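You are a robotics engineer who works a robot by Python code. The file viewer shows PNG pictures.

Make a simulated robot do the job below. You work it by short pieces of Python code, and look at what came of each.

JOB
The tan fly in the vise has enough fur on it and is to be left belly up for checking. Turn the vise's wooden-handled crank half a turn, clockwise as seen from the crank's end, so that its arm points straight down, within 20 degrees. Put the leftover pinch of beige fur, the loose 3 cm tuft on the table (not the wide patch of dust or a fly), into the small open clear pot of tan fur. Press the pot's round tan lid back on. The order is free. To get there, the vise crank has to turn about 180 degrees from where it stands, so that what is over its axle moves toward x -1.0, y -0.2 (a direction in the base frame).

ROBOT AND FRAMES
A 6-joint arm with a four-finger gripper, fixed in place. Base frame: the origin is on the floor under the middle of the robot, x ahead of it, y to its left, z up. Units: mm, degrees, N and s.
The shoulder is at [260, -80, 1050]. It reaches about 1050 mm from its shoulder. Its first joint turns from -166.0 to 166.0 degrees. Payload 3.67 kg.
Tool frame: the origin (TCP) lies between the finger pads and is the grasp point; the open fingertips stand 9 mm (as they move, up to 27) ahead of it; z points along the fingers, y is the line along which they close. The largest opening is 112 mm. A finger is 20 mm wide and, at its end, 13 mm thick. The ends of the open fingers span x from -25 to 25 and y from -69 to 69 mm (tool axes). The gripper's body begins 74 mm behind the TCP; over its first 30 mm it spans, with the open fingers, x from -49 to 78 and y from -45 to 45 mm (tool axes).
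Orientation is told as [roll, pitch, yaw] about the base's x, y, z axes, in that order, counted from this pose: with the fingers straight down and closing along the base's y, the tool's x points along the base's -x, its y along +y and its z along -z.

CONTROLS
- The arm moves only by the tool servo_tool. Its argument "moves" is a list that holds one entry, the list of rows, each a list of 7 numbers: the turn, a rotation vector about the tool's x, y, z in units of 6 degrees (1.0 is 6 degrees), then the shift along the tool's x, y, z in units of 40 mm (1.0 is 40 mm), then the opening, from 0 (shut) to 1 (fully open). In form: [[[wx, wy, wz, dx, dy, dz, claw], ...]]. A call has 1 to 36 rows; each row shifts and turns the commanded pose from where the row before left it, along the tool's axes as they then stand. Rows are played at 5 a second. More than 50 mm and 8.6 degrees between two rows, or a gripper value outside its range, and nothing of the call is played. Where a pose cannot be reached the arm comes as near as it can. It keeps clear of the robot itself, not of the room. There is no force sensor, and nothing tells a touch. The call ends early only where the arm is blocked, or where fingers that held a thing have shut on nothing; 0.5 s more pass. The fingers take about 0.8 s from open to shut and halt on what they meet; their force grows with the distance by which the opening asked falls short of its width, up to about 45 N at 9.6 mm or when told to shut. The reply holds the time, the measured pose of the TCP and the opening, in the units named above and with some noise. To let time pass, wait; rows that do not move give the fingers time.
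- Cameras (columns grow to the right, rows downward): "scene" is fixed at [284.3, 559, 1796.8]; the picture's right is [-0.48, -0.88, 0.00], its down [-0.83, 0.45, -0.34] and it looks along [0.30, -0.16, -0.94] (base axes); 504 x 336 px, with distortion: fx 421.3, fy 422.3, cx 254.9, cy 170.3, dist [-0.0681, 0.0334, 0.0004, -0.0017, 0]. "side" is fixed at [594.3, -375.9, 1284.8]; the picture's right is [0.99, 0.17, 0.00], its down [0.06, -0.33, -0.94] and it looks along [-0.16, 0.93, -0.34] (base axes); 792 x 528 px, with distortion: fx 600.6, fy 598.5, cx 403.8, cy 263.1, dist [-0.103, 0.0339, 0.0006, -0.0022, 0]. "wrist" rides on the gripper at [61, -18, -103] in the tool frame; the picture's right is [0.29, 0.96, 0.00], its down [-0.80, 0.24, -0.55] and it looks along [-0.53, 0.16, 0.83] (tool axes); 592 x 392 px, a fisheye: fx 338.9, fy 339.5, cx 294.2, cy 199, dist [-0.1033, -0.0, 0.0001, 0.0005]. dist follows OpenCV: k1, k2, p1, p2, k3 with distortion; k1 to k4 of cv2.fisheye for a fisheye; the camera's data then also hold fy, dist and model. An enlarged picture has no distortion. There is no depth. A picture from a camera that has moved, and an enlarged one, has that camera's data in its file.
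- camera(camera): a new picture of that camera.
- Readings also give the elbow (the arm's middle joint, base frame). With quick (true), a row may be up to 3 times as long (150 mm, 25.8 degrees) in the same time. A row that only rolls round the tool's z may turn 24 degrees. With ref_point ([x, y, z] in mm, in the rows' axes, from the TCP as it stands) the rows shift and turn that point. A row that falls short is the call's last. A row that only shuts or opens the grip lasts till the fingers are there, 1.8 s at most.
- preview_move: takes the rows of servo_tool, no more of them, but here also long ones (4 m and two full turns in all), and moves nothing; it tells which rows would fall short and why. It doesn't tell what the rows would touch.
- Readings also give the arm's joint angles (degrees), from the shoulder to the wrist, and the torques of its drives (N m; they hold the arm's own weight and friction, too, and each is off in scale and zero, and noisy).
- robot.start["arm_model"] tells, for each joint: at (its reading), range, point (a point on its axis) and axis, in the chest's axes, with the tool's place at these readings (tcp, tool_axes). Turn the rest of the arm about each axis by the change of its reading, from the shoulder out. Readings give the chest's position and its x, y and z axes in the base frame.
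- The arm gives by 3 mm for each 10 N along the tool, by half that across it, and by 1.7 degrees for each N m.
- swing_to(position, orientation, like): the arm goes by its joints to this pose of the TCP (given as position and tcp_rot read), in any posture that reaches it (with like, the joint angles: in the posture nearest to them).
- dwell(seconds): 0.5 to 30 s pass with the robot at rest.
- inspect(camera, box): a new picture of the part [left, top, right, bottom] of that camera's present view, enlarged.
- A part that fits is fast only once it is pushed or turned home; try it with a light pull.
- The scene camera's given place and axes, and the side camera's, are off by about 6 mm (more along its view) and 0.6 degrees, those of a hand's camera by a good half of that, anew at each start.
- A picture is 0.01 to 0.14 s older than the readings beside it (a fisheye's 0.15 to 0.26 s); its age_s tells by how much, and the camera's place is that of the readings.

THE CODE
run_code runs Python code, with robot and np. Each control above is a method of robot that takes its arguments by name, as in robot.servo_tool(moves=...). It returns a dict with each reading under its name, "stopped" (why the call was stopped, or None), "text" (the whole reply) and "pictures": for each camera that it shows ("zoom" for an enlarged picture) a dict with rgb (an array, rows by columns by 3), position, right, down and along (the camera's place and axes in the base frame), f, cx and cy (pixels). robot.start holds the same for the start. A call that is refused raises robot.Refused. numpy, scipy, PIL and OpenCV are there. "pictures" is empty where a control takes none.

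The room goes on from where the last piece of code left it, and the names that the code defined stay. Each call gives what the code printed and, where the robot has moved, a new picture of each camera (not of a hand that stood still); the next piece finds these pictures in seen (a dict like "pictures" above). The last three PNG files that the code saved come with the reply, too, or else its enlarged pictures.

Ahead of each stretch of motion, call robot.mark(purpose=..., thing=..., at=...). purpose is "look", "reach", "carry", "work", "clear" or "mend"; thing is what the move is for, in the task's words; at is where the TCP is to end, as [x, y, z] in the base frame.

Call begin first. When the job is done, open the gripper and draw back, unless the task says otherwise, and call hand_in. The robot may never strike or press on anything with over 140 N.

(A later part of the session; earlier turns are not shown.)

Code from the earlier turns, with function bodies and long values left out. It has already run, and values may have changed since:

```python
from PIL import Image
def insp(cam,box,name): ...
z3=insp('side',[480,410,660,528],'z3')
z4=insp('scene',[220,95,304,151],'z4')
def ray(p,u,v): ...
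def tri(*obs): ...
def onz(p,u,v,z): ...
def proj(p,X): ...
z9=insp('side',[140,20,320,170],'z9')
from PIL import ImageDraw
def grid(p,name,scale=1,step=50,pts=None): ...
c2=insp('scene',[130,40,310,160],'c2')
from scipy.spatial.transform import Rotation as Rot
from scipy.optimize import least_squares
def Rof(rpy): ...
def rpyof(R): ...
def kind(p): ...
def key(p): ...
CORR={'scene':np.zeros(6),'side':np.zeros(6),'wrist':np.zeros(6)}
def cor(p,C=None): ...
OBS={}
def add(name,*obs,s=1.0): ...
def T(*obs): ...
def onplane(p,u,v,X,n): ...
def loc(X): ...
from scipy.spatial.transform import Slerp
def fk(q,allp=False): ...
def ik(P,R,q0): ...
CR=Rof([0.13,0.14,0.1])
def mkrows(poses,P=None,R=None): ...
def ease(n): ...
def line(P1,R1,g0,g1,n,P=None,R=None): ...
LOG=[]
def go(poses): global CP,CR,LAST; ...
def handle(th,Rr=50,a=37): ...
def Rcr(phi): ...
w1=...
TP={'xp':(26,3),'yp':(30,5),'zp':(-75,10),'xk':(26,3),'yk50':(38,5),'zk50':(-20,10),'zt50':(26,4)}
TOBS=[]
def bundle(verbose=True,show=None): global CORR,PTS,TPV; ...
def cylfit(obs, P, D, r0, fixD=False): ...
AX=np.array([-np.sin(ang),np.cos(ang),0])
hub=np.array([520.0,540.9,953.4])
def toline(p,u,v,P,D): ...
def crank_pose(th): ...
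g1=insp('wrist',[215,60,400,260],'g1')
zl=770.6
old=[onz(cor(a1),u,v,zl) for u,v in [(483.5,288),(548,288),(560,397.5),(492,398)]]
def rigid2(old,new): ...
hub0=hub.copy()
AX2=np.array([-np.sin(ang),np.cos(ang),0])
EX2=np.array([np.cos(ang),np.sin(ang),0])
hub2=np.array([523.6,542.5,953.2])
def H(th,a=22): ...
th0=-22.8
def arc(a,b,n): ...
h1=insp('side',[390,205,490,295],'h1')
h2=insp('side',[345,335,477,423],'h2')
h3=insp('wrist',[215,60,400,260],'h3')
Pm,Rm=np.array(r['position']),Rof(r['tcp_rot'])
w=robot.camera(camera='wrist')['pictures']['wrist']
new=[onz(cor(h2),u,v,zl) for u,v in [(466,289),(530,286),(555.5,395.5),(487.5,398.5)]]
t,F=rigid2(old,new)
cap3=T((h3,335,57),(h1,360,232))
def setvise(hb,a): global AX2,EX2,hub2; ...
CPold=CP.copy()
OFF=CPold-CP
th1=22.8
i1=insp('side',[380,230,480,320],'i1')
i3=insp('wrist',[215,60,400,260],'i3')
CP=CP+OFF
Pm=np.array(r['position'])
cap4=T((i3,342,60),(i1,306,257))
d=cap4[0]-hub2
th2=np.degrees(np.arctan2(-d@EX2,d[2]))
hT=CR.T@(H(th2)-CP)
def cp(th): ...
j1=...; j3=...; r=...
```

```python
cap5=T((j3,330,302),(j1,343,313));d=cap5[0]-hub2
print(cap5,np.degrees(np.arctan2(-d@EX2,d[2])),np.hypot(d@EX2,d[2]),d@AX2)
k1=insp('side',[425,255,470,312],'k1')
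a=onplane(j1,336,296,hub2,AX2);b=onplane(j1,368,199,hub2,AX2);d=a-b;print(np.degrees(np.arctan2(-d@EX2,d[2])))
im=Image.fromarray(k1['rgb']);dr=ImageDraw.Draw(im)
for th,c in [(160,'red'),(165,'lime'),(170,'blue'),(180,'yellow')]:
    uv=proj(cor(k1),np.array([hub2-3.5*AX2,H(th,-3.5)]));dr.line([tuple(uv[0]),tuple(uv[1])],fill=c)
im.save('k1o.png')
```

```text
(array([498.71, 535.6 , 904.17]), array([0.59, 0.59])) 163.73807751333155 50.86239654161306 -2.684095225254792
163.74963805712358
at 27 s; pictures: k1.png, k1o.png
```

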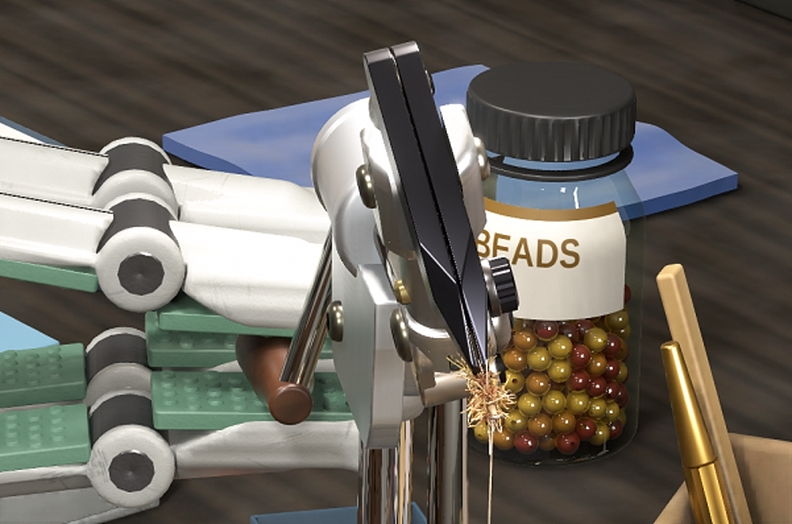

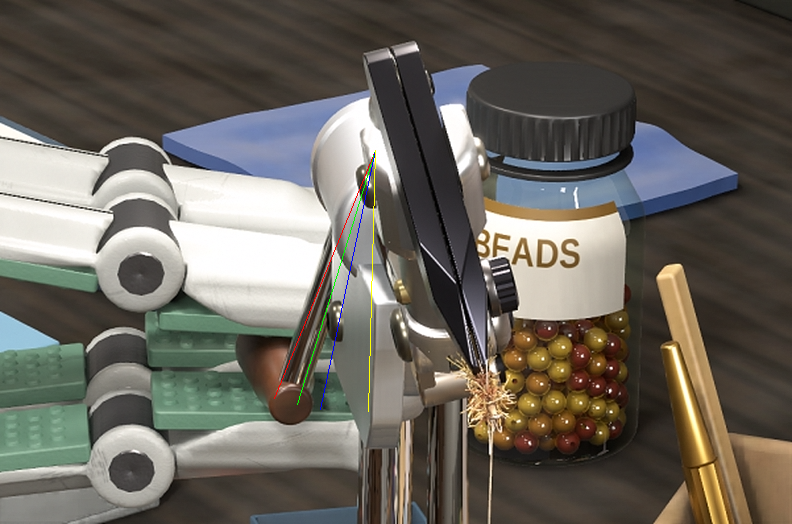

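```python
m1=insp('side',[352,402,397,432],'m1')
m2=insp('side',[538,428,598,472],'m2')
m3=insp('side',[550,470,616,516],'m3')
```

```text
at 31 s; pictures: m1.png, m2.png, m3.png
```

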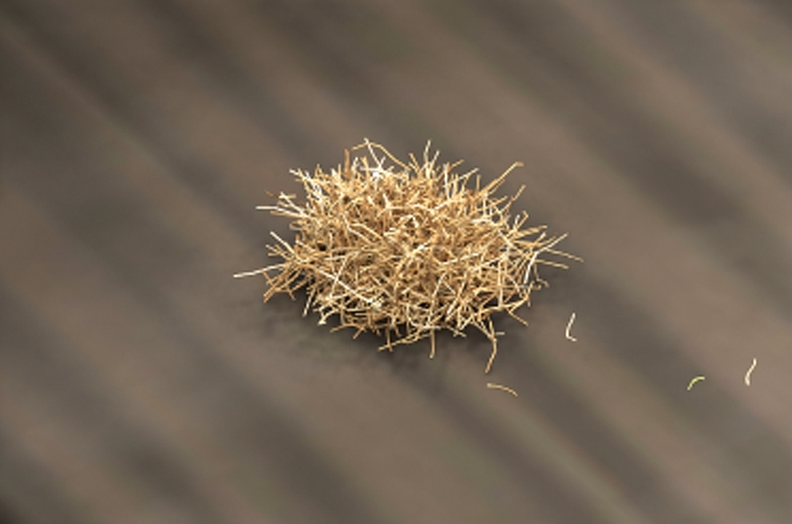

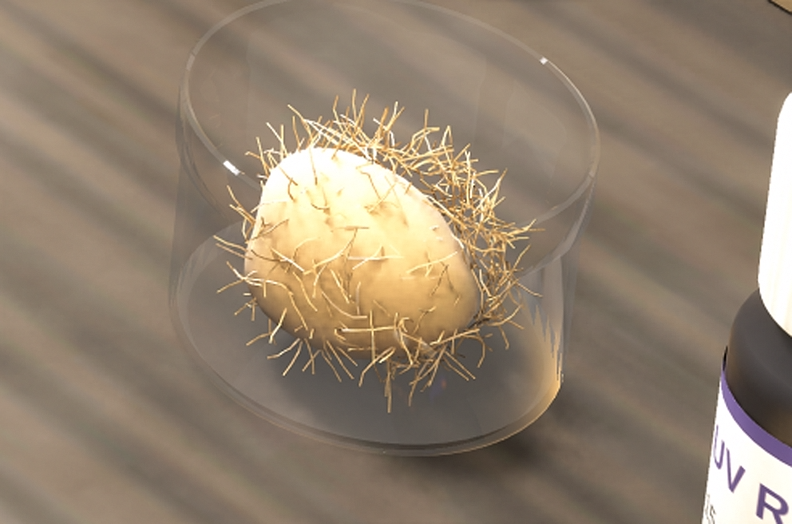

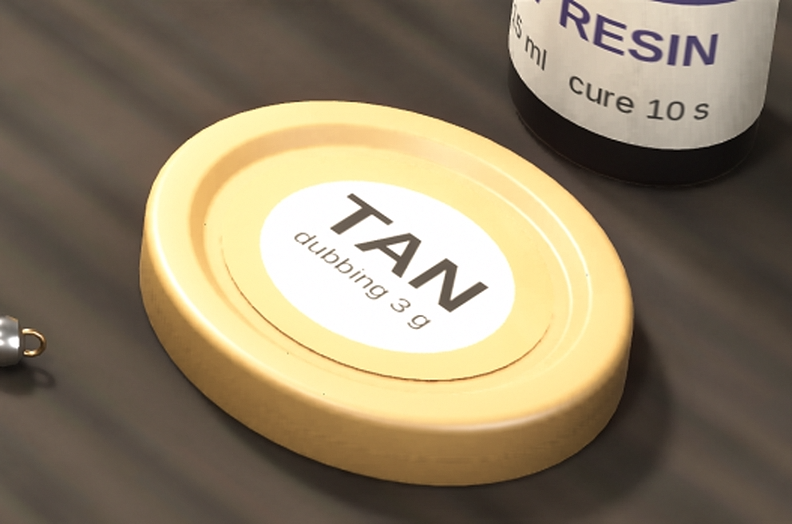

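```python
m4=insp('scene',[263,229,293,249],'m4')
m5=insp('scene',[222,120,264,148],'m5')
m6=insp('scene',[225,78,315,150],'m6')
```

```text
at 32 s; pictures: m4.png, m5.png, m6.png
```

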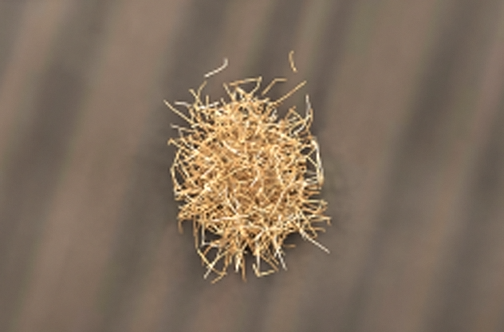

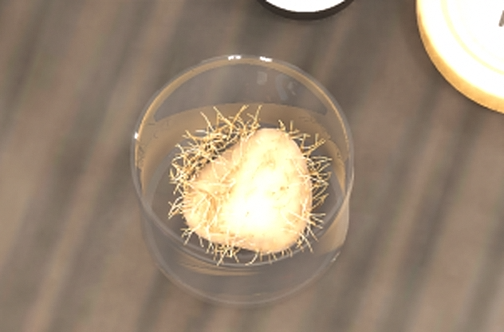

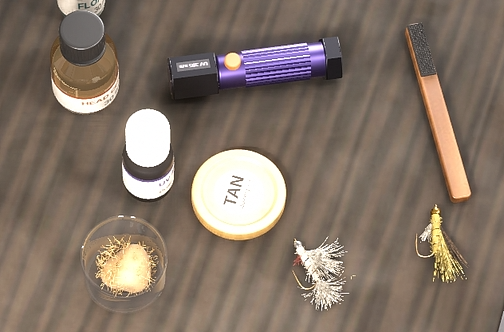

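```python
def circfit(obs,c0,r0,z=None):
    rs=[ray(cor(p),u,v) for p,u,v in obs]
    def f(x):
        zz=x[2] if z is None else z
        return [np.linalg.norm((o+d*(zz-o[2])/d[2])[:2]-x[:2])-x[3] for o,d in rs]+[1e-3*(x[2]-(c0[2] if z is None else z))]
    s=least_squares(f,[*c0,r0]);return s.x,np.abs(s.fun).max()
potrim=[(m2,178,100),(m2,200,30),(m2,599,150),(m2,560,65),(m2,480,17),(m2,570,206),(m2,215,165),(m5,131,160),(m5,240,54),(m5,354,165),(m5,320,85),(m5,165,84),(m5,160,232),(m5,245,269),(z3,358,76)]
print('rim',circfit(potrim,[708,353,782],24))
potbot=[(m2,168,295),(m2,200,363),(m2,300,433),(m2,420,455),(m2,520,431),(m2,561,380),(m5,245,305),(m5,160,268),(m5,325,268)]
print('bottom',circfit(potbot,[708,353,752],24))
lidbot=[(m3,143,305),(m3,200,392),(m3,300,452),(m3,460,486),(m3,560,463),(m3,618,400),(z4,283,207),(z4,240,192),(z4,322,193)]
print('lid bottom',circfit(lidbot,[722,268,752],26))
lidtop=[(m3,160,168),(m3,220,119),(m3,320,100),(m3,450,122),(m3,560,188),(m3,620,265),(z4,283,90),(z4,240,108),(z4,326,106)]
print('lid top',circfit(lidtop,[722,268,760],26))
print('lid label',T((m3,388,266),(z4,283,146)))
print('ball',T((m2,362,252),(m5,250,192)))
tf=T((m1,405,248),(m4,246,175));print('tuft',tf)
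for uv in [(180,175),(314,175),(246,100),(246,252)]: print(onz(cor(m4),*uv,tf[0][2])-tf[0])
for uv in [(285,250),(527,250),(405,168),(405,330)]: print(onz(cor(m1),*uv,tf[0][2])-tf[0])
print('fibre1',T((m1,487,385),(m4,204,76)),T((m1,517,395),(m4,227,59)),'fibre2',T((m1,577,340),(m4,292,51)),T((m1,574,314),(m4,296,71)))
for n,uv,z in [('torch a',(172,98),760),('torch b',(220,92),760),('torch c',(341,75),758),('fly eye',(297,240),754),('fly',(340,240),754),('fly2',(310,305),754),('resin',(148,175),752),('box',(0,0),0)][:-1]: print(n,onz(cor(m6),*uv,z))
for uv in [(228,185),(186,300)]: print('box',onz(cor(c2),*uv,810))
```

```text
rim (array([707.83, 353.72, 783.72,  25.5 ]), np.float64(1.183056081977952))
bottom (array([708.52, 353.12, 752.18,  23.39]), np.float64(0.9954985905993361))
lid bottom (array([722.59, 268.43, 750.95,  27.82]), np.float64(0.5127938408276158))
lid top (array([722.05, 267.4 , 760.49,  27.86]), np.float64(0.39274868895903836))
lid label (array([722.57, 268.21, 758.58]), array([0., 0.]))
ball (array([707.1 , 352.02, 764.69]), array([0.62, 0.62]))
tuft (array([422.12, 405.91, 754.87]), array([0.23, 0.23]))
[5.42 9.65 0.  ]
[-5.12 -9.82  0.  ]
[11.08 -6.11  0.  ]
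[-10.82   6.34   0.  ]
[-12.51  -2.55   0.  ]
[12.43  1.68  0.  ]
[-3.33 14.45  0.  ]
[  2.87 -14.56   0.  ]
fibre1 (array([436.68, 401.01, 743.97]), array([5.11, 5.11])) (array([438.88, 396.9 , 745.45]), array([3.3, 3.3])) fibre2 (array([439.88, 389.99, 755.71]), array([3.4, 3.4])) (array([437.81, 391.67, 757.26]), array([4.82, 4.82]))
torch a [796.96 273.53 760.  ]
torch b [786.79 245.8  760.  ]
torch c [763.07 174.13 758.  ]
fly eye [680.58 251.95 754.  ]
fly [668.45 229.39 754.  ]
fly2 [640.39 266.09 754.  ]
resin [761.48 309.17 752.  ]
box [804.87 394.93 810.  ]
box [715.92 482.69 810.  ]
at 32 s; pictures: none, as the robot has not moved
```

```python
def zt(g): return -78.73+np.sqrt(55.94**2-(g/2+13.08-28.23)**2)+49.09
def bez(ctrl,R1,g0,g1,n,rs=(0,1),gs=(0,1),P=None,R=None):
    from math import comb
    P=CP if P is None else P;R=CR if R is None else R
    C=np.array([P]+list(ctrl),float);m=len(C)-1;tt=np.linspace(0,1,400)
    B=np.array([[comb(m,k)*t**k*(1-t)**(m-k) for k in range(m+1)] for t in tt])@C
    L=np.r_[0,np.cumsum(np.linalg.norm(np.diff(B,axis=0),axis=1))];L/=L[-1]
    sl=Slerp([0,1],Rot.from_matrix([R,R1]));out=[]
    f=lambda s,ab:float(np.clip((s-ab[0])/(ab[1]-ab[0]),0,1))
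    for s in ease(n): out.append((np.array([np.interp(s,L,B[:,i]) for i in range(3)]),sl(f(s,rs)).as_matrix(),g0+(g1-g0)*f(s,gs)))
    return out
def chk(path):
    rows=np.array(mkrows(path));print('max step',np.linalg.norm(rows[:,3:6],axis=1).max()*40,np.linalg.norm(rows[:,:3],axis=1).max()*6)
    t=robot.preview_move(moves=[rows.tolist()])['text'];print(t);return t.startswith('every row')
Pn,Rn=cp(166.5)
robot.mark(purpose='work',thing="the vise's crank",at=[float(v) for v in Pn])
r=go([(Pn,Rn,11.3)])
Pb_=CP-60*CR[:,2]
robot.mark(purpose='clear',thing="the vise's crank",at=[float(v) for v in Pb_])
r=go([(CP.copy(),CR,34)]+line(Pb_,CR,34,40,4))
n1=insp('side',[425,255,470,312],'n1')
n2=insp('wrist',[180,0,420,130],'n2')
```

```text
t: 32.7
position: [488.3, 572.5, 904.5]
tcp_rot: [-87.8, 0.0, 99.7]
grip_width: 12.7
joint angles: [-89.4, 59.2, 0.0, 101.4, -99.1, 84.6, 70.7]
joint torques: [0.04, -33.1, 1.79, -6.83, -0.39, 1.04, 0.19]
elbow: [265.5, 305.3, 1232.6]
joints allow a turn about the tool's z of: [100.0, -240.0]
chest position: [261.3, 0.8, 1048.6]
chest axes: [[1.0, -0.0001, -0.001], [0.0001, 1.0, -0.0013], [0.001, 0.0013, 1.0]]
stopped None cmd [489.07 574.21 901.49] [-88.16   0.    99.9 ] err [-0.77 -1.71  3.01] [-0.06  0.36 -0.2 ]
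t: 34.8
position: [429.8, 561.8, 904.7]
tcp_rot: [-88.0, 0.1, 100.0]
grip_width: 39.7
joint angles: [-95.6, 58.4, 0.0, 103.3, -93.5, 86.7, 71.7]
joint torques: [-1.16, -33.54, 0.89, -8.49, -0.55, 1.83, 0.14]
elbow: [223.2, 298.6, 1236.3]
joints allow a turn about the tool's z of: [100.0, -240.0]
chest position: [261.3, 1.0, 1048.6]
chest axes: [[1.0, 0.0, -0.001], [0.0, 1.0, -0.0015], [0.001, 0.0015, 1.0]]
stopped None cmd [429.99 563.9  903.41] [-88.16   0.    99.9 ] err [-0.19 -2.1   1.29] [-0.13  0.14  0.1 ]
at 35 s; pictures: scene, wrist, side, n1.png, n2.png
```

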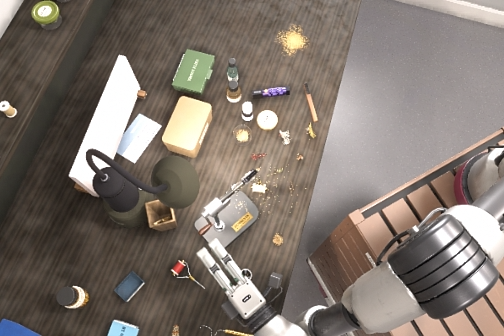

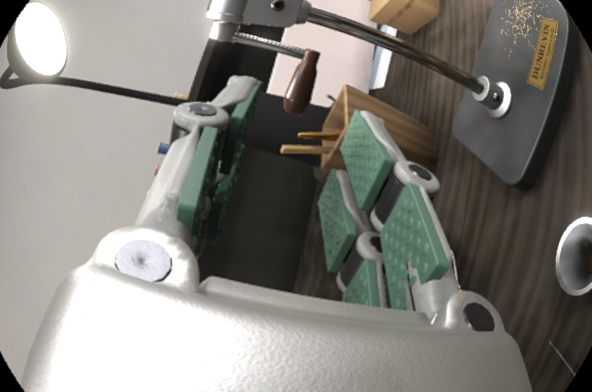

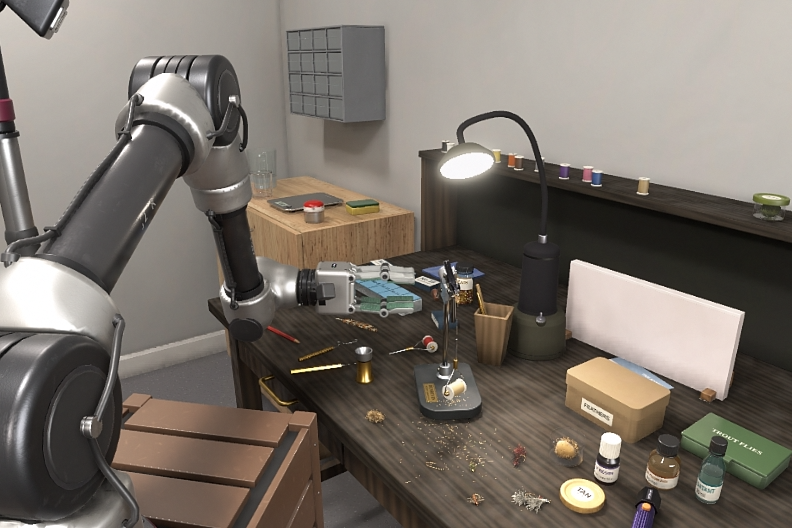

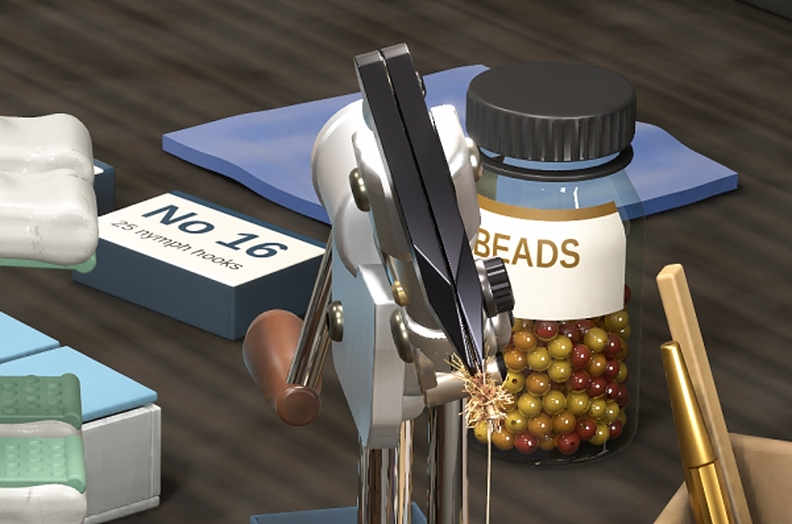

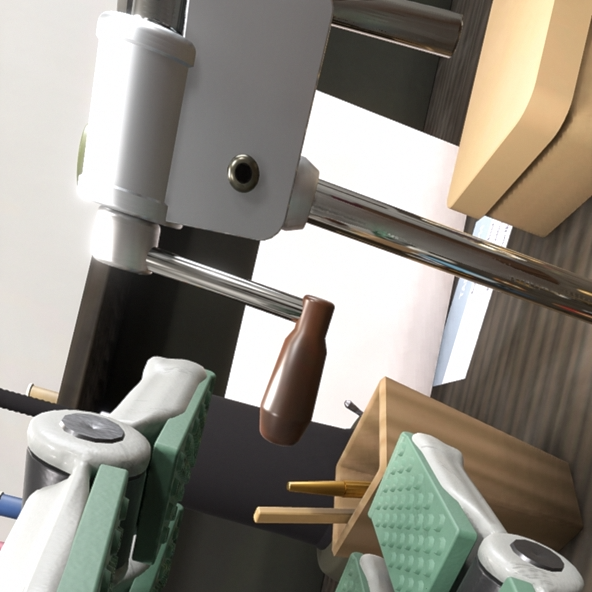

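```python
Rt=Rof([0,0,100]);TUFT=np.array([422.1,405.8,755])
Pt=TUFT-14*Rt[:,0];Pt[2]=779
path=bez([[405,520,905],[Pt[0]-5,Pt[1],890],[Pt[0],Pt[1],812]],Rt,40,46,15,rs=(0,0.93))
if chk(path):
    robot.mark(purpose='reach',thing='the leftover pinch of beige fur',at=[float(v) for v in Pt])
    r=go(path)
    o1=insp('wrist',[215,0,430,200],'o1')
    o2=insp('side',[320,345,440,440],'o2')
```

```text
max step 17.042440353307075 8.364746362532081
every row is in reach
t: 41.3
position: [418.6, 418.8, 814.1]
tcp_rot: [0.1, 0.2, 100.1]
grip_width: 45.3
joint angles: [-79.9, 38.5, 0.0, 111.2, 0.2, 30.4, -20.3]
joint torques: [-0.79, -29.11, 1.98, -8.01, -0.85, 0.17, 0.18]
elbow: [316.4, 211.8, 1359.9]
joints allow a turn about the tool's z of: [190.0, -150.0]
chest position: [261.4, 0.7, 1048.5]
chest axes: [[1.0, 0.0, -0.0012], [0.0, 1.0, -0.0012], [0.0012, 0.0012, 1.0]]
stopped None cmd [419.67 419.59 812.  ] [  0.   0. 100.] err [-1.07 -0.79  2.1 ] [-0.21  0.06  0.1 ]
at 42 s; pictures: scene, wrist, side, o1.png, o2.png
```

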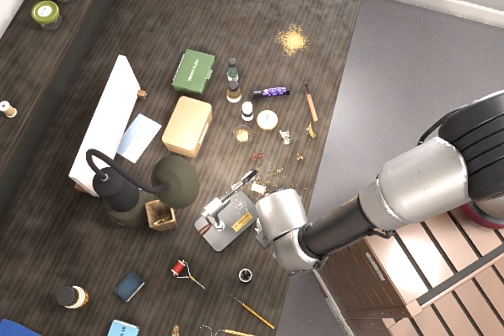

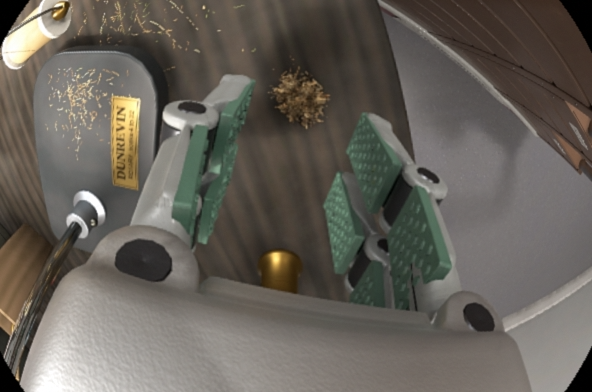

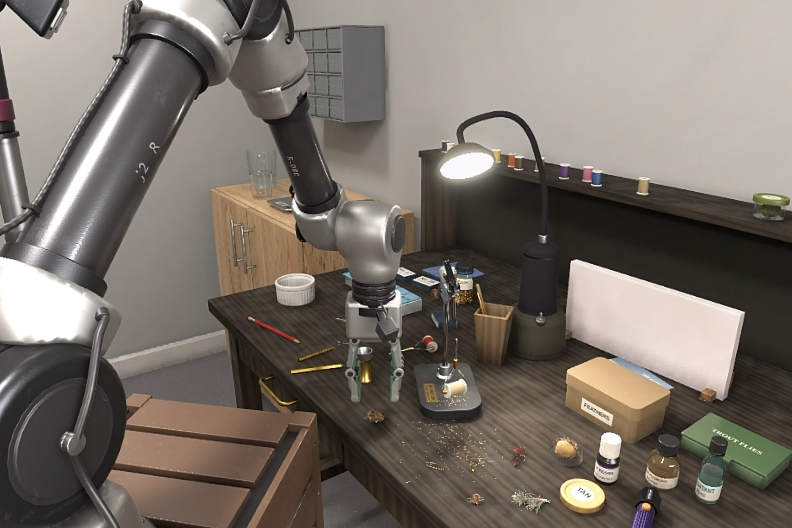

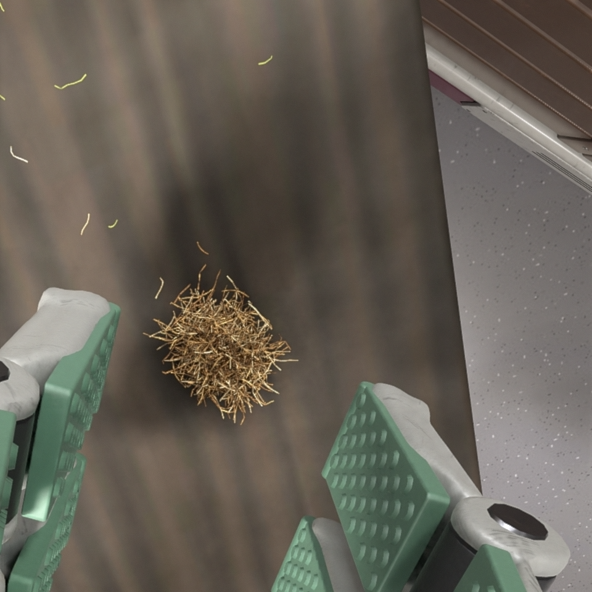

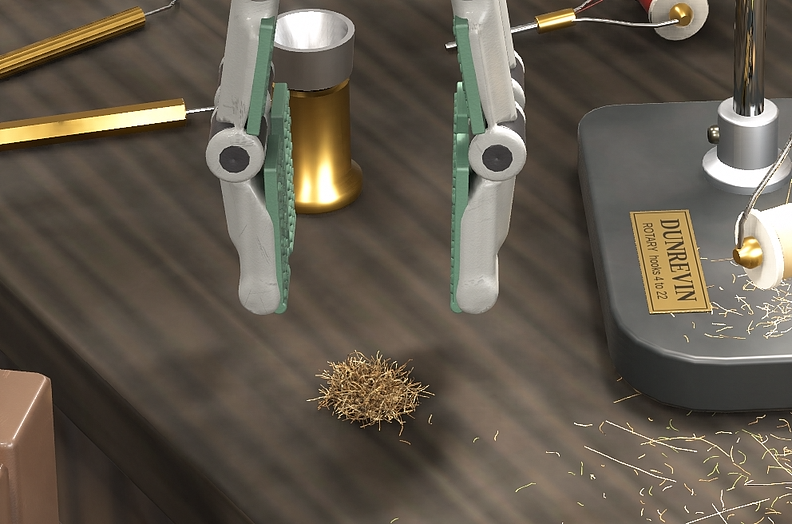

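```python
def Aof(p):
    A=np.stack([p['right'],p['down'],p['along']],1);U,_,Vt=np.linalg.svd(A);return U@Vt
pairs=[(robot.start,robot.start['pictures']['wrist']),(LOG[0][2],w1),(LOG[1][2],g1),(LOG[2][2],h3),(LOG[3][2],i3),(LOG[4][2],j3),(LOG[6][2],n2),(LOG[7][2],o1)]
HEs=np.array([Rof(a['tcp_rot']).T@(p['position']-a['position']) for a,p in pairs]);print(HEs)
HEt=HEs.mean(0);HER=Rot.from_matrix([Rof(a['tcp_rot']).T@Aof(p) for a,p in pairs]).mean().as_matrix();print(HEt,HER.T)
def toolpose(p,C=None):
    C=CORR if C is None else C
    c=C.get(key(p),np.zeros(6));A=Aof(p);pos=p['position']+A@c[:3];B=A@Rot.from_rotvec(np.radians(c[3:])).as_matrix()
    R=B@HER.T;return pos-R@HEt,R
TOBS2=[(p,u,v,w1,fn,s) for p,u,v,_,_,fn,s in TOBS]
FIX=[]
w0=robot.start['pictures']['wrist']
for x,u,v in [(25,421,433),(5,459,433.5),(-5,477,434.5),(-25,516,435)]:
    TOBS2.append((z9,u,v,w0,lambda t,x=x:[x,56,t['zt50']+zt(112)-zt(50)],3))
def addknuckle(p,u,v,wp,sg,g,s=1.5):
    TOBS2.append((p,u,v,wp,lambda t:[t['xk'],sg*(t['yk50']+(g-50)/2),t['zk50']+zt(g)-zt(50)],s))
addknuckle(o2,235,158.5,o1,1,45.5);addknuckle(o2,497,158.5,o1,-1,45.5)
for n,a,b in [('f1',(113,224),(477,440)),('f2',(86,224),(496,436)),('f3',(27,162),(548,443)),('f4',(70,84),(525,486)),('f5',(266,62),(396,521))]:
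    add(n,(o1,*a),(o2,*b),s=2)
add('f1',(m1,695,381),s=4);add('f2',(m1,750,372),s=4)
add('tuft',(o1,220,348),s=8)
def bundle(verbose=True,show=None):
    global CORR,PTS,TPV
    names=list(OBS)
    keys=sorted({key(o[0]) for n in names for o in OBS[n] if kind(o[0])=='wrist'}|{key(o[3]) for o in TOBS2})
    ck=['scene','side','wrist']+keys
    sig=np.concatenate([[4,4,7,.45,.45,.45]]*2+[[2.5,2.5,3.5,.25,.25,.25]]+[[.8,.8,.8,.18,.18,.18]]*len(keys))
    tm=np.array([v[0] for v in TP.values()],float);ts=np.array([v[1] for v in TP.values()],float)
    X0=np.concatenate([np.concatenate([CORR.get(k,np.zeros(6)) for k in ck]),[TPV.get(k,TP[k][0]) for k in TP]]+[tri(*[(cor(o[0]),o[1],o[2]) for o in OBS[n]])[0] for n in names])
    pics={};rows=[]
    def nrm(p,u,v):
        o,d=ray(p,u,v);A=np.stack([p['right'],p['down'],p['along']],1);c=np.linalg.solve(A,d);return c[:2]/c[2]
    for i,n in enumerate(names):
        for p,u,v,s in OBS[n]:
            pics[key(p)]=p;rows.append((key(p),i,None,nrm(p,u,v),p['f']/s,n))
    n0=len(rows)
    for p,u,v,wp,fn,s in TOBS2:
        pics[key(p)]=p;pics[key(wp)]=wp;rows.append((key(p),key(wp),fn,nrm(p,u,v),p['f']/s,'fix'))
    nc=6*len(ck);nt=nc+len(tm)
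    def res(x):
        C={k:x[6*i:6*i+6] for i,k in enumerate(ck)};P=x[nt:].reshape(-1,3);t=dict(zip(TP,x[nc:nt]))
        Q={k:cor(p,C) for k,p in pics.items()};W={k:toolpose(pics[k],C) for k in keys};out=[]
        for k,i,X,m,w,n in rows:
            q=Q[k];d=(P[i] if X is None else W[i][0]+W[i][1]@np.array(X(t)))-q['position'];z=d@q['along']
            out+= [(d@q['right']/z-m[0])*w,(d@q['down']/z-m[1])*w]
        return np.concatenate([out,x[:nc]/sig,(x[nc:nt]-tm)/ts])
    s=least_squares(res,X0,loss='soft_l1',f_scale=2,x_scale='jac',max_nfev=25)
    CORR={k:s.x[6*i:6*i+6] for i,k in enumerate(ck)}
    PTS=dict(zip(names,s.x[nt:].reshape(-1,3)));TPV=dict(zip(TP,np.round(s.x[nc:nt],2).tolist()))
    cov=np.sqrt(np.diag(np.linalg.inv(s.jac.T@s.jac)))
    r=res(s.x)[:2*len(rows)].reshape(-1,2)
    if verbose:
        for i,k in enumerate(ck): print(k if isinstance(k,str) else np.array(k),CORR[k],cov[6*i:6*i+6])
        for i,n in enumerate(names):
            if show is None or n in show: print(n,PTS[n],cov[nt+3*i:nt+3*i+3],np.array([np.linalg.norm(r[j]) for j,q in enumerate(rows) if q[5]==n]))
        print('fix',np.linalg.norm(r[n0:],axis=1),TPV)
TP['zt50']=(26,0.7)
bundle(show=['f1','f2','f3','f4','f5','tuft','lid','pot','card','featip','lab1'])
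Pw,Rw=toolpose(o1);print(Pw,rpyof(Rw),CP)
for n in ['f1','f2','f4','tuft']: print(n,Rw.T@(PTS[n]-Pw))
```

```text
[[  60.78  -16.82 -101.22]
 [  61.67  -17.32 -100.82]
 [  60.61  -18.21 -102.23]
 [  61.21  -17.9  -101.65]
 [  61.64  -17.34 -102.57]
 [  63.11  -17.42 -100.54]
 [  60.61  -19.15 -101.78]
 [  60.71  -19.34 -102.12]]
[  61.29  -17.94 -101.62] [[ 0.29  0.96 -0.  ]
 [-0.8   0.24 -0.55]
 [-0.53  0.16  0.83]]
scene [ 0.17  0.02  2.24  0.14  0.64 -0.01] [3.02 2.7  2.42 0.16 0.18 0.15]
side [ 1.89 -0.98  4.93  0.51  0.22  0.11] [2.33 2.71 2.6  0.16 0.14 0.11]
wrist [-0.12  4.7  -3.32 -0.01  0.16  0.01] [0.28 0.56 0.72 0.14 0.12 0.13]
[ 117.8  497.4 1257.5] [-0.31  0.28  0.03 -0.15 -0.06 -0.2 ] [0.77 0.71 0.7  0.14 0.14 0.15]
[ 371.5  490.5 1096.2] [-0.15  0.7  -0.37  0.1   0.02  0.24] [0.63 0.75 0.67 0.15 0.14 0.14]
[448.4 362.8 916.4] [-0.17 -0.42  0.25  0.02 -0.02 -0.02] [0.68 0.74 0.77 0.17 0.17 0.16]
lab1 [490.21 490.24 770.06] [0.91 1.09 1.19] [0.23 3.17 1.02 0.51]
tuft [421.99 406.08 754.96] [1.13 1.32 1.64] [0.31 0.24 0.46 0.65]
featip [261.83 758.21 751.33] [1.2  1.86 1.82] [0.19 0.33]
lid [721.36 268.38 758.71] [1.42 1.53 1.55] [0.37 0.92 1.35]
pot [707.7  353.96 780.85] [1.39 1.57 1.59] [0.18 0.25]
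card [910.19 569.87 751.63] [2.01 1.92 1.84] [0.12 0.38 0.57]
f1 [454.91 393.61 750.6 ] [0.87 1.13 1.36] [0.23 0.49 0.51]
f2 [460.06 396.21 750.57] [0.87 1.14 1.37] [0.22 0.18 0.18]
f3 [475.01 390.6  753.49] [0.93 1.12 1.46] [0.79 1.21]
f4 [472.01 374.47 750.51] [0.91 1.09 1.42] [0.18 0.26]
f5 [439.74 354.16 749.85] [0.89 1.07 1.38] [0.31 0.44]
fix [0.47 0.33 0.29 0.44 0.56 0.55 0.28 0.56 0.25 0.43 0.69 0.39 0.35 0.94
 0.67 0.49 0.18 0.17 0.27 0.12 0.21 0.69] {'xp': 25.74, 'yp': 28.18, 'zp': -77.97, 'xk': 26.3, 'yk50': 38.02, 'zk50': -22.97, 'zt50': 26.01}
[420.2  419.59 814.19] [  0.08   0.17 100.04] [419.67 419.59 812.  ]
f1 [ 31.45 -29.74  63.64]
f2 [ 29.78 -35.27  63.65]
f4 [ 53.27 -43.24  63.78]
tuft [13.44  0.51 59.27]
at 42 s; pictures: none, as the robot has not moved
```

```python
Pt=CP+np.array([0,0,-35.8])+0.4*CR[:,1]
robot.mark(purpose='reach',thing='the leftover pinch of beige fur',at=[float(v) for v in Pt])
r=go(line(Pt,CR,46,38,4)+[(Pt,CR,12)])
p1=insp('wrist',[215,50,400,230],'p1')
p2=insp('side',[335,375,415,435],'p2')
```

```text
t: 43.8
position: [419.8, 418.6, 781.5]
tcp_rot: [0.2, 0.3, 100.2]
grip_width: 11.3
joint angles: [-79.9, 42.1, 0.0, 111.1, 0.1, 27.0, -20.4]
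joint torques: [0.32, -23.67, 1.67, -5.53, -0.24, 0.16, 0.1]
elbow: [316.4, 229.3, 1336.6]
joints allow a turn about the tool's z of: [190.0, -150.0]
chest position: [261.1, 0.9, 1049.7]
chest axes: [[1.0, 0.0, -0.0011], [0.0, 1.0, -0.001], [0.0011, 0.001, 1.0]]
stopped None cmd [419.28 419.52 776.2 ] [  0.   0. 100.] err [ 0.52 -0.92  5.3 ] [-0.33  0.14  0.2 ]
at 44 s; pictures: scene, wrist, side, p1.png, p2.png
```

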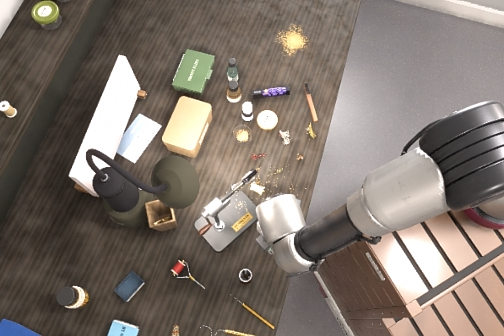

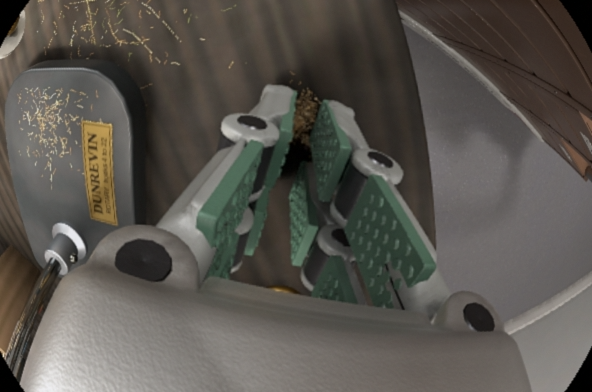

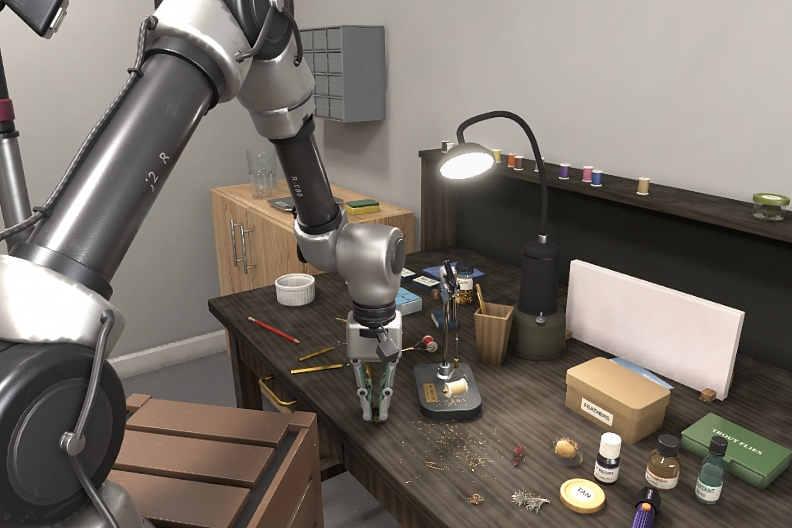

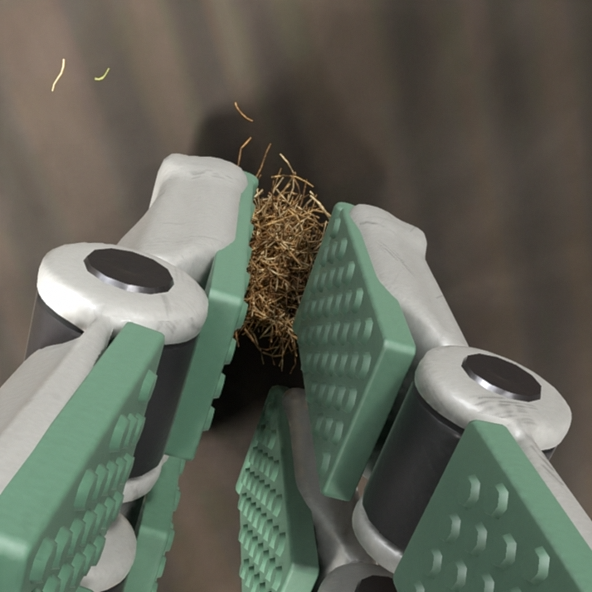

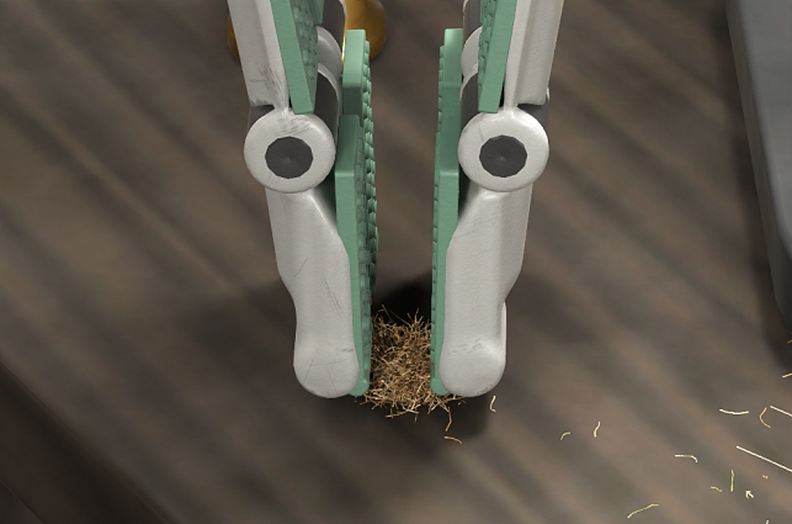

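```python
add('f1',(p1,103,77),(p2,565,435),s=2);add('f2',(p1,59,76),(p2,598,430),s=2)
addknuckle(p2,290,157.5,p1,1,11.5,2);addknuckle(p2,503,155.5,p1,-1,11.5,2)
addknuckle(p1,129,269,p1,-1,11.5,3);addknuckle(p1,502,378,p1,1,11.5,3)
add('f6',(p1,252,121),(p2,462,444),(o1,208,255),(m1,517,395),s=2.5)
add('f7',(p1,235,102),(p2,445,437),(o1,197,241),(m1,487,385),s=2.5)
bundle(show=['f1','f2','f6','f7','tuft'])
Pw,Rw=toolpose(p1);print(Pw,rpyof(Rw),CP)
for n in ['f1','f2','f6','f7','tuft']: print(n,Rw.T@(PTS[n]-Pw))
print(toolpose(o1)[0])
q1=insp('side',[352,402,397,432],'q1')
q2=insp('wrist',[275,65,340,160],'q2')
```

```text
scene [ 0.08  0.04  2.82  0.12  0.65 -0.03] [3.02 2.7  2.27 0.15 0.18 0.15]
side [ 1.99 -1.21  5.77  0.51  0.2   0.13] [2.27 2.71 2.22 0.16 0.14 0.1 ]
wrist [-0.11  4.71 -3.26 -0.    0.16 -0.01] [0.27 0.55 0.69 0.14 0.12 0.12]
[ 117.8  497.4 1257.5] [-0.31  0.3   0.04 -0.14 -0.05 -0.2 ] [0.77 0.7  0.69 0.14 0.14 0.15]
[ 371.5  490.5 1096.2] [-0.15  0.79 -0.47  0.08  0.04  0.26] [0.62 0.75 0.66 0.15 0.13 0.14]
[448.4 362.8 916.4] [ 0.01 -0.2   0.28 -0.01 -0.   -0.01] [0.57 0.6  0.63 0.16 0.16 0.16]
[448.6 361.9 884. ] [-0.24 -0.28 -0.01  0.04 -0.06 -0.01] [0.58 0.61 0.64 0.17 0.17 0.17]
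tuft [421.67 406.17 755.28] [1.   1.28 1.56] [0.31 0.24 0.47 0.65]
f1 [454.46 393.84 750.79] [0.65 0.83 1.1 ] [0.48 0.54 0.42 0.29 0.06]
f2 [459.77 396.43 750.73] [0.66 0.84 1.11] [0.1  0.23 0.45 0.06 0.51]
f6 [435.62 391.   749.02] [0.72 0.89 1.11] [6.25 1.76 3.84 2.54]
f7 [434.8  387.4  752.58] [0.75 0.88 1.09] [7.39 1.61 4.96 3.38]
fix [0.41 0.34 0.29 0.47 0.52 0.54 0.77 0.45 0.23 0.41 0.7  0.36 0.32 0.92
 0.71 0.51 0.19 0.19 0.25 0.11 0.23 0.67 0.46 0.47 0.37 1.19] {'xp': 25.74, 'yp': 28.14, 'zp': -77.96, 'xk': 26.17, 'yk50': 37.98, 'zk50': -23.02, 'zt50': 25.96}
[420.48 418.61 782.03] [  0.07   0.22 100.08] [419.28 419.52 776.2 ]
f1 [ 30.22 -29.16  31.31]
f2 [ 28.59 -34.84  31.37]
f6 [ 29.7  -10.11  33.11]
f7 [33.12 -8.68 29.56]
tuft [12.35  0.97 26.8 ]
[419.9  419.72 814.32]
at 47 s; pictures: q1.png, q2.png
```

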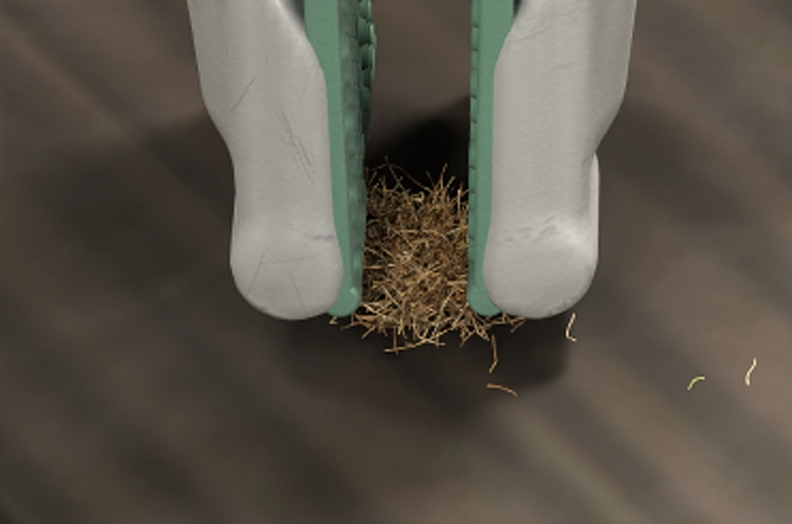

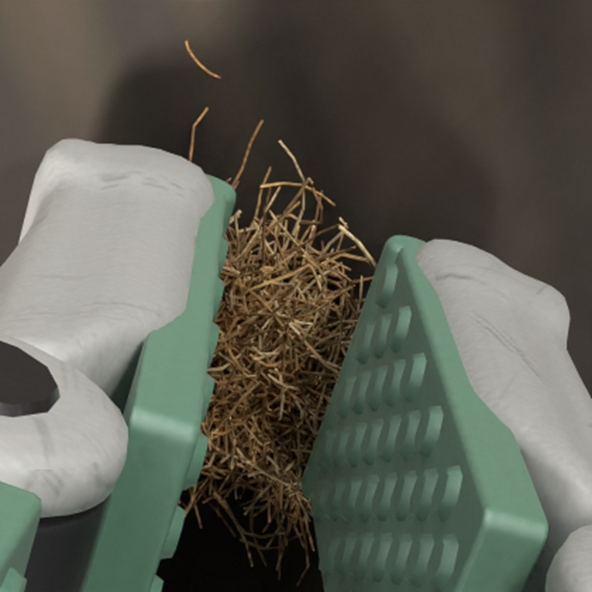

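```python
del OBS['f6'],OBS['f7']
add('f6',(p1,235,102),(p2,462,444),(o1,197,241),(m1,517,395),s=2.5)
add('f7',(p1,252,121),(p2,445,437),(o1,208,255),(m1,487,385),s=2.5)
Pt=CP+np.array([0,0,-1.4])
robot.mark(purpose='mend',thing='the leftover pinch of beige fur',at=[float(v) for v in Pt])
r=go([(CP.copy(),CR,33),(Pt,CR,33)])
r1=insp('side',[352,402,397,432],'r1')
r2=insp('wrist',[215,50,400,230],'r2')
r3=insp('side',[335,375,415,435],'r3')
```

```text
t: 48.4
position: [419.6, 419.4, 776.4]
tcp_rot: [0.0, -0.1, 100.1]
grip_width: 33.2
joint angles: [-79.9, 42.5, 0.0, 111.4, -0.1, 26.0, -20.2]
joint torques: [-0.41, -27.53, 0.58, -6.53, -0.68, -0.1, 0.09]
elbow: [311.6, 229.7, 1335.0]
joints allow a turn about the tool's z of: [190.0, -150.0]
chest position: [261.1, 1.0, 1049.7]
chest axes: [[1.0, 0.0, -0.0011], [0.0, 1.0, -0.001], [0.0011, 0.001, 1.0]]
stopped None cmd [419.28 419.52 774.8 ] [  0.   0. 100.] err [ 0.32 -0.12  1.6 ] [0.1  0.02 0.1 ]
at 49 s; pictures: scene, wrist, side, r1.png, r2.png, r3.png
```

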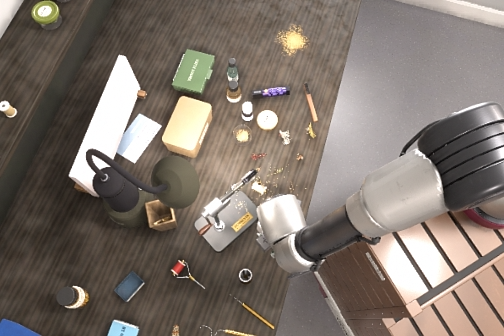

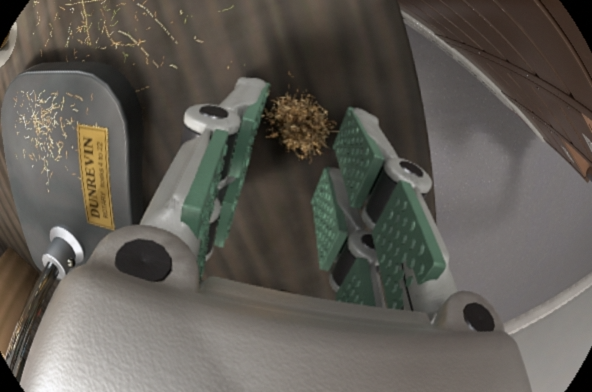

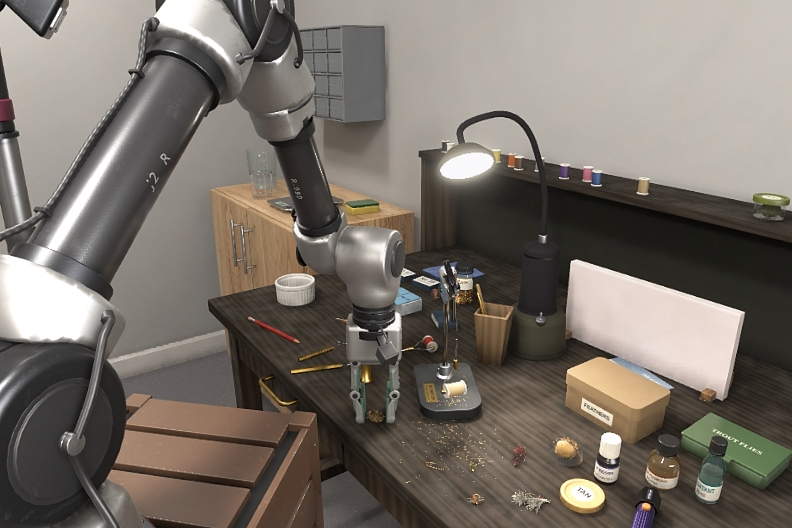

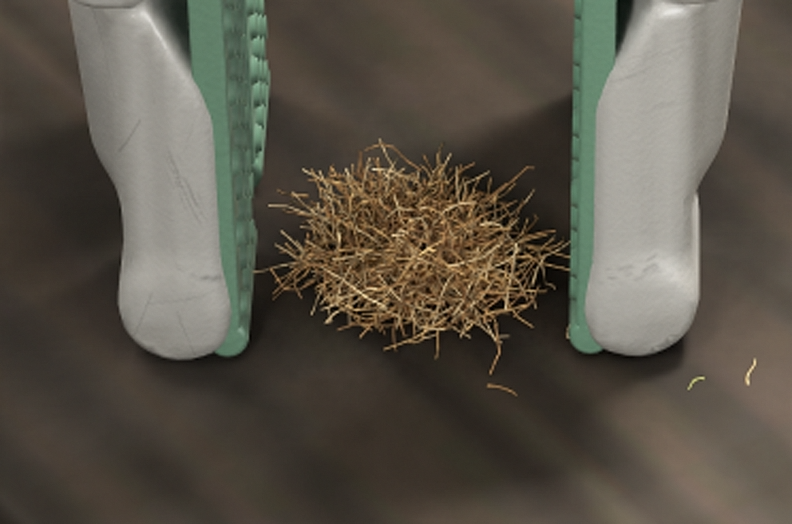

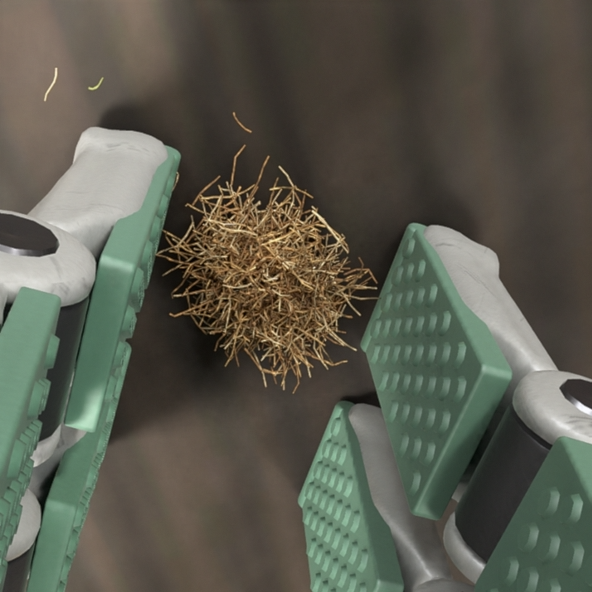

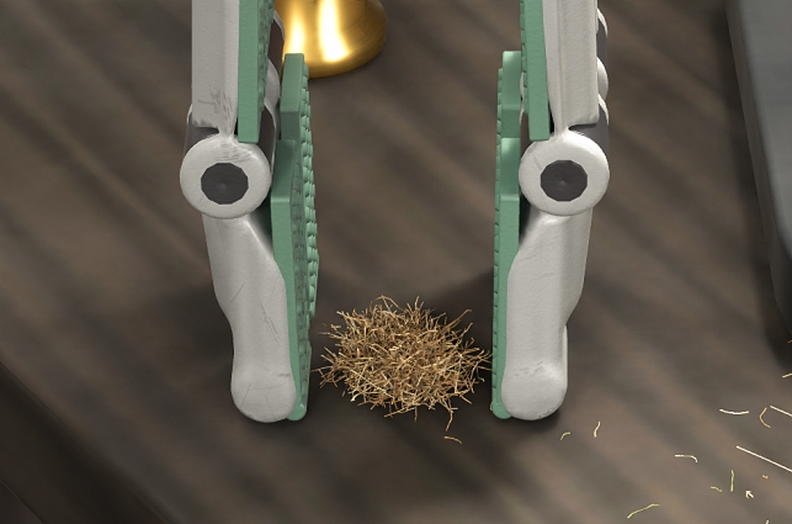

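```python
r=go([(CP.copy(),CR,27),(CP.copy(),CR,21)])
s1=insp('side',[352,402,397,432],'s1')
s2=insp('wrist',[215,50,400,230],'s2')
```

```text
t: 52.5
position: [419.8, 419.7, 776.3]
tcp_rot: [0.1, -0.1, 100.1]
grip_width: 21.8
joint angles: [-79.9, 42.5, 0.0, 111.4, -0.1, 26.1, -20.1]
joint torques: [-0.51, -27.87, 1.68, -7.33, -0.64, -0.05, 0.07]
elbow: [312.6, 228.6, 1334.9]
joints allow a turn about the tool's z of: [190.0, -150.0]
chest position: [261.2, 1.1, 1049.6]
chest axes: [[1.0, 0.0, -0.0012], [0.0, 1.0, -0.0011], [0.0012, 0.0011, 1.0]]
stopped None cmd [419.28 419.52 774.8 ] [  0.   0. 100.] err [0.52 0.18 1.5 ] [0.08 0.12 0.1 ]
at 53 s; pictures: scene, wrist, side, s1.png, s2.png
```

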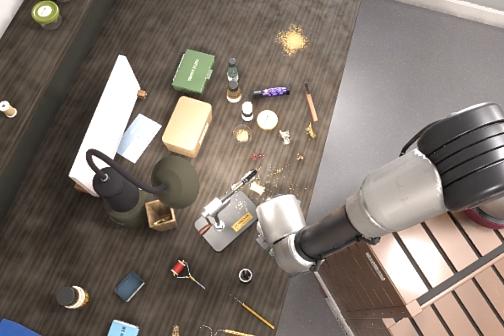

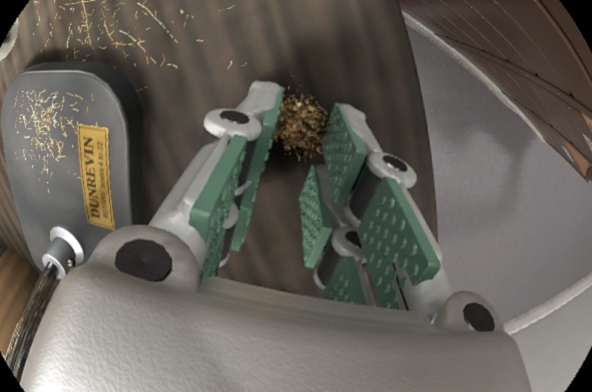

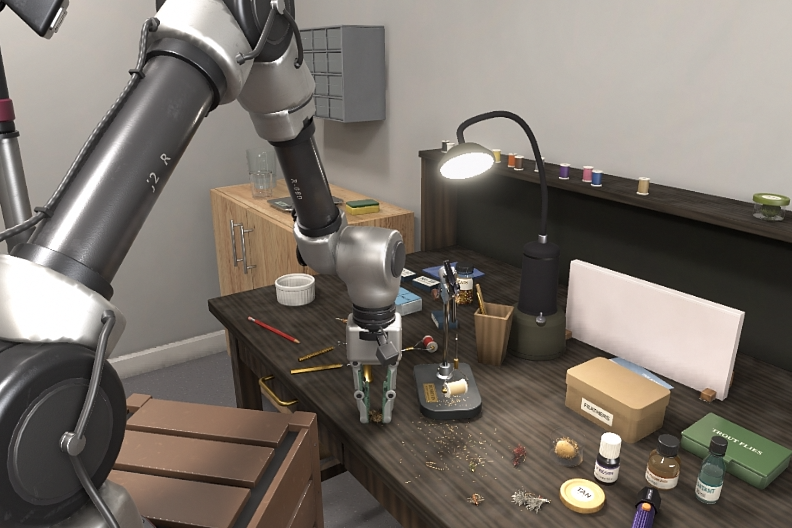

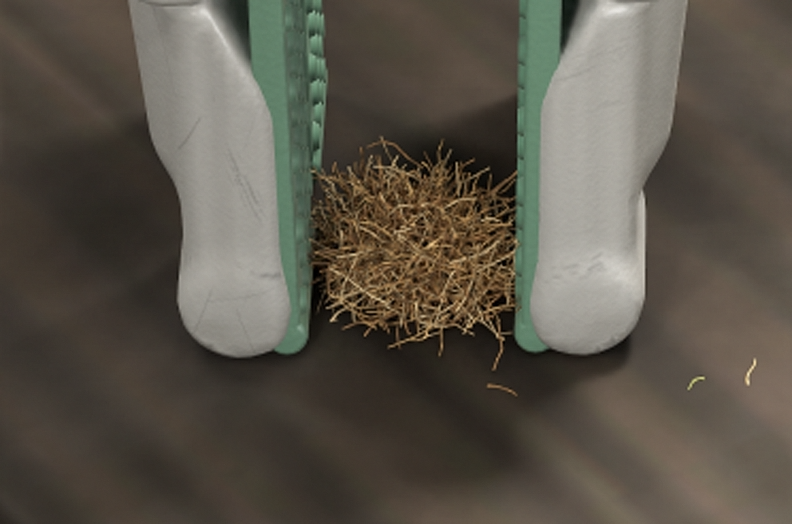

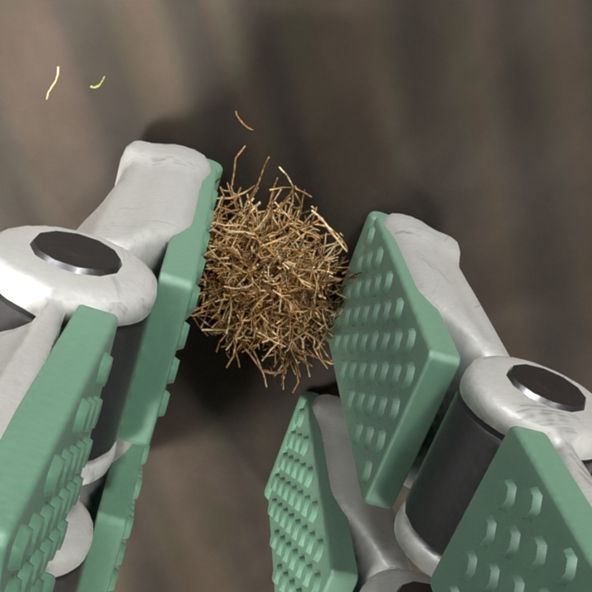

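```python
POT=np.array([707.3,353.8,783.])
Pd=POT-13*CR[:,0];Pd[2]=783+28+2-1.5
robot.mark(purpose='carry',thing='the leftover pinch of beige fur',at=[float(v) for v in Pd])
r=go(bez([CP+[0,0,35],CP+[3,-22,50]],CR,21,21,5))
t1=insp('side',[335,360,415,435],'t1')
t2=insp('wrist',[215,50,400,230],'t2')
```

```text
t: 54.4
position: [423.1, 397.7, 826.5]
tcp_rot: [0.2, -0.1, 100.1]
grip_width: 21.3
joint angles: [-79.0, 35.4, 0.0, 115.1, 0.1, 29.4, -21.3]
joint torques: [-0.44, -27.25, 1.04, -7.95, -0.78, 0.19, 0.13]
elbow: [313.7, 195.3, 1372.9]
joints allow a turn about the tool's z of: [190.0, -150.0]
chest position: [261.2, 1.0, 1049.6]
chest axes: [[1.0, 0.0001, -0.0012], [-0.0001, 1.0, -0.001], [0.0012, 0.001, 1.0]]
stopped None cmd [422.28 397.52 824.8 ] [  0.   0. 100.] err [0.82 0.18 1.7 ] [0.06 0.21 0.1 ]
at 55 s; pictures: scene, wrist, side, t1.png, t2.png
```

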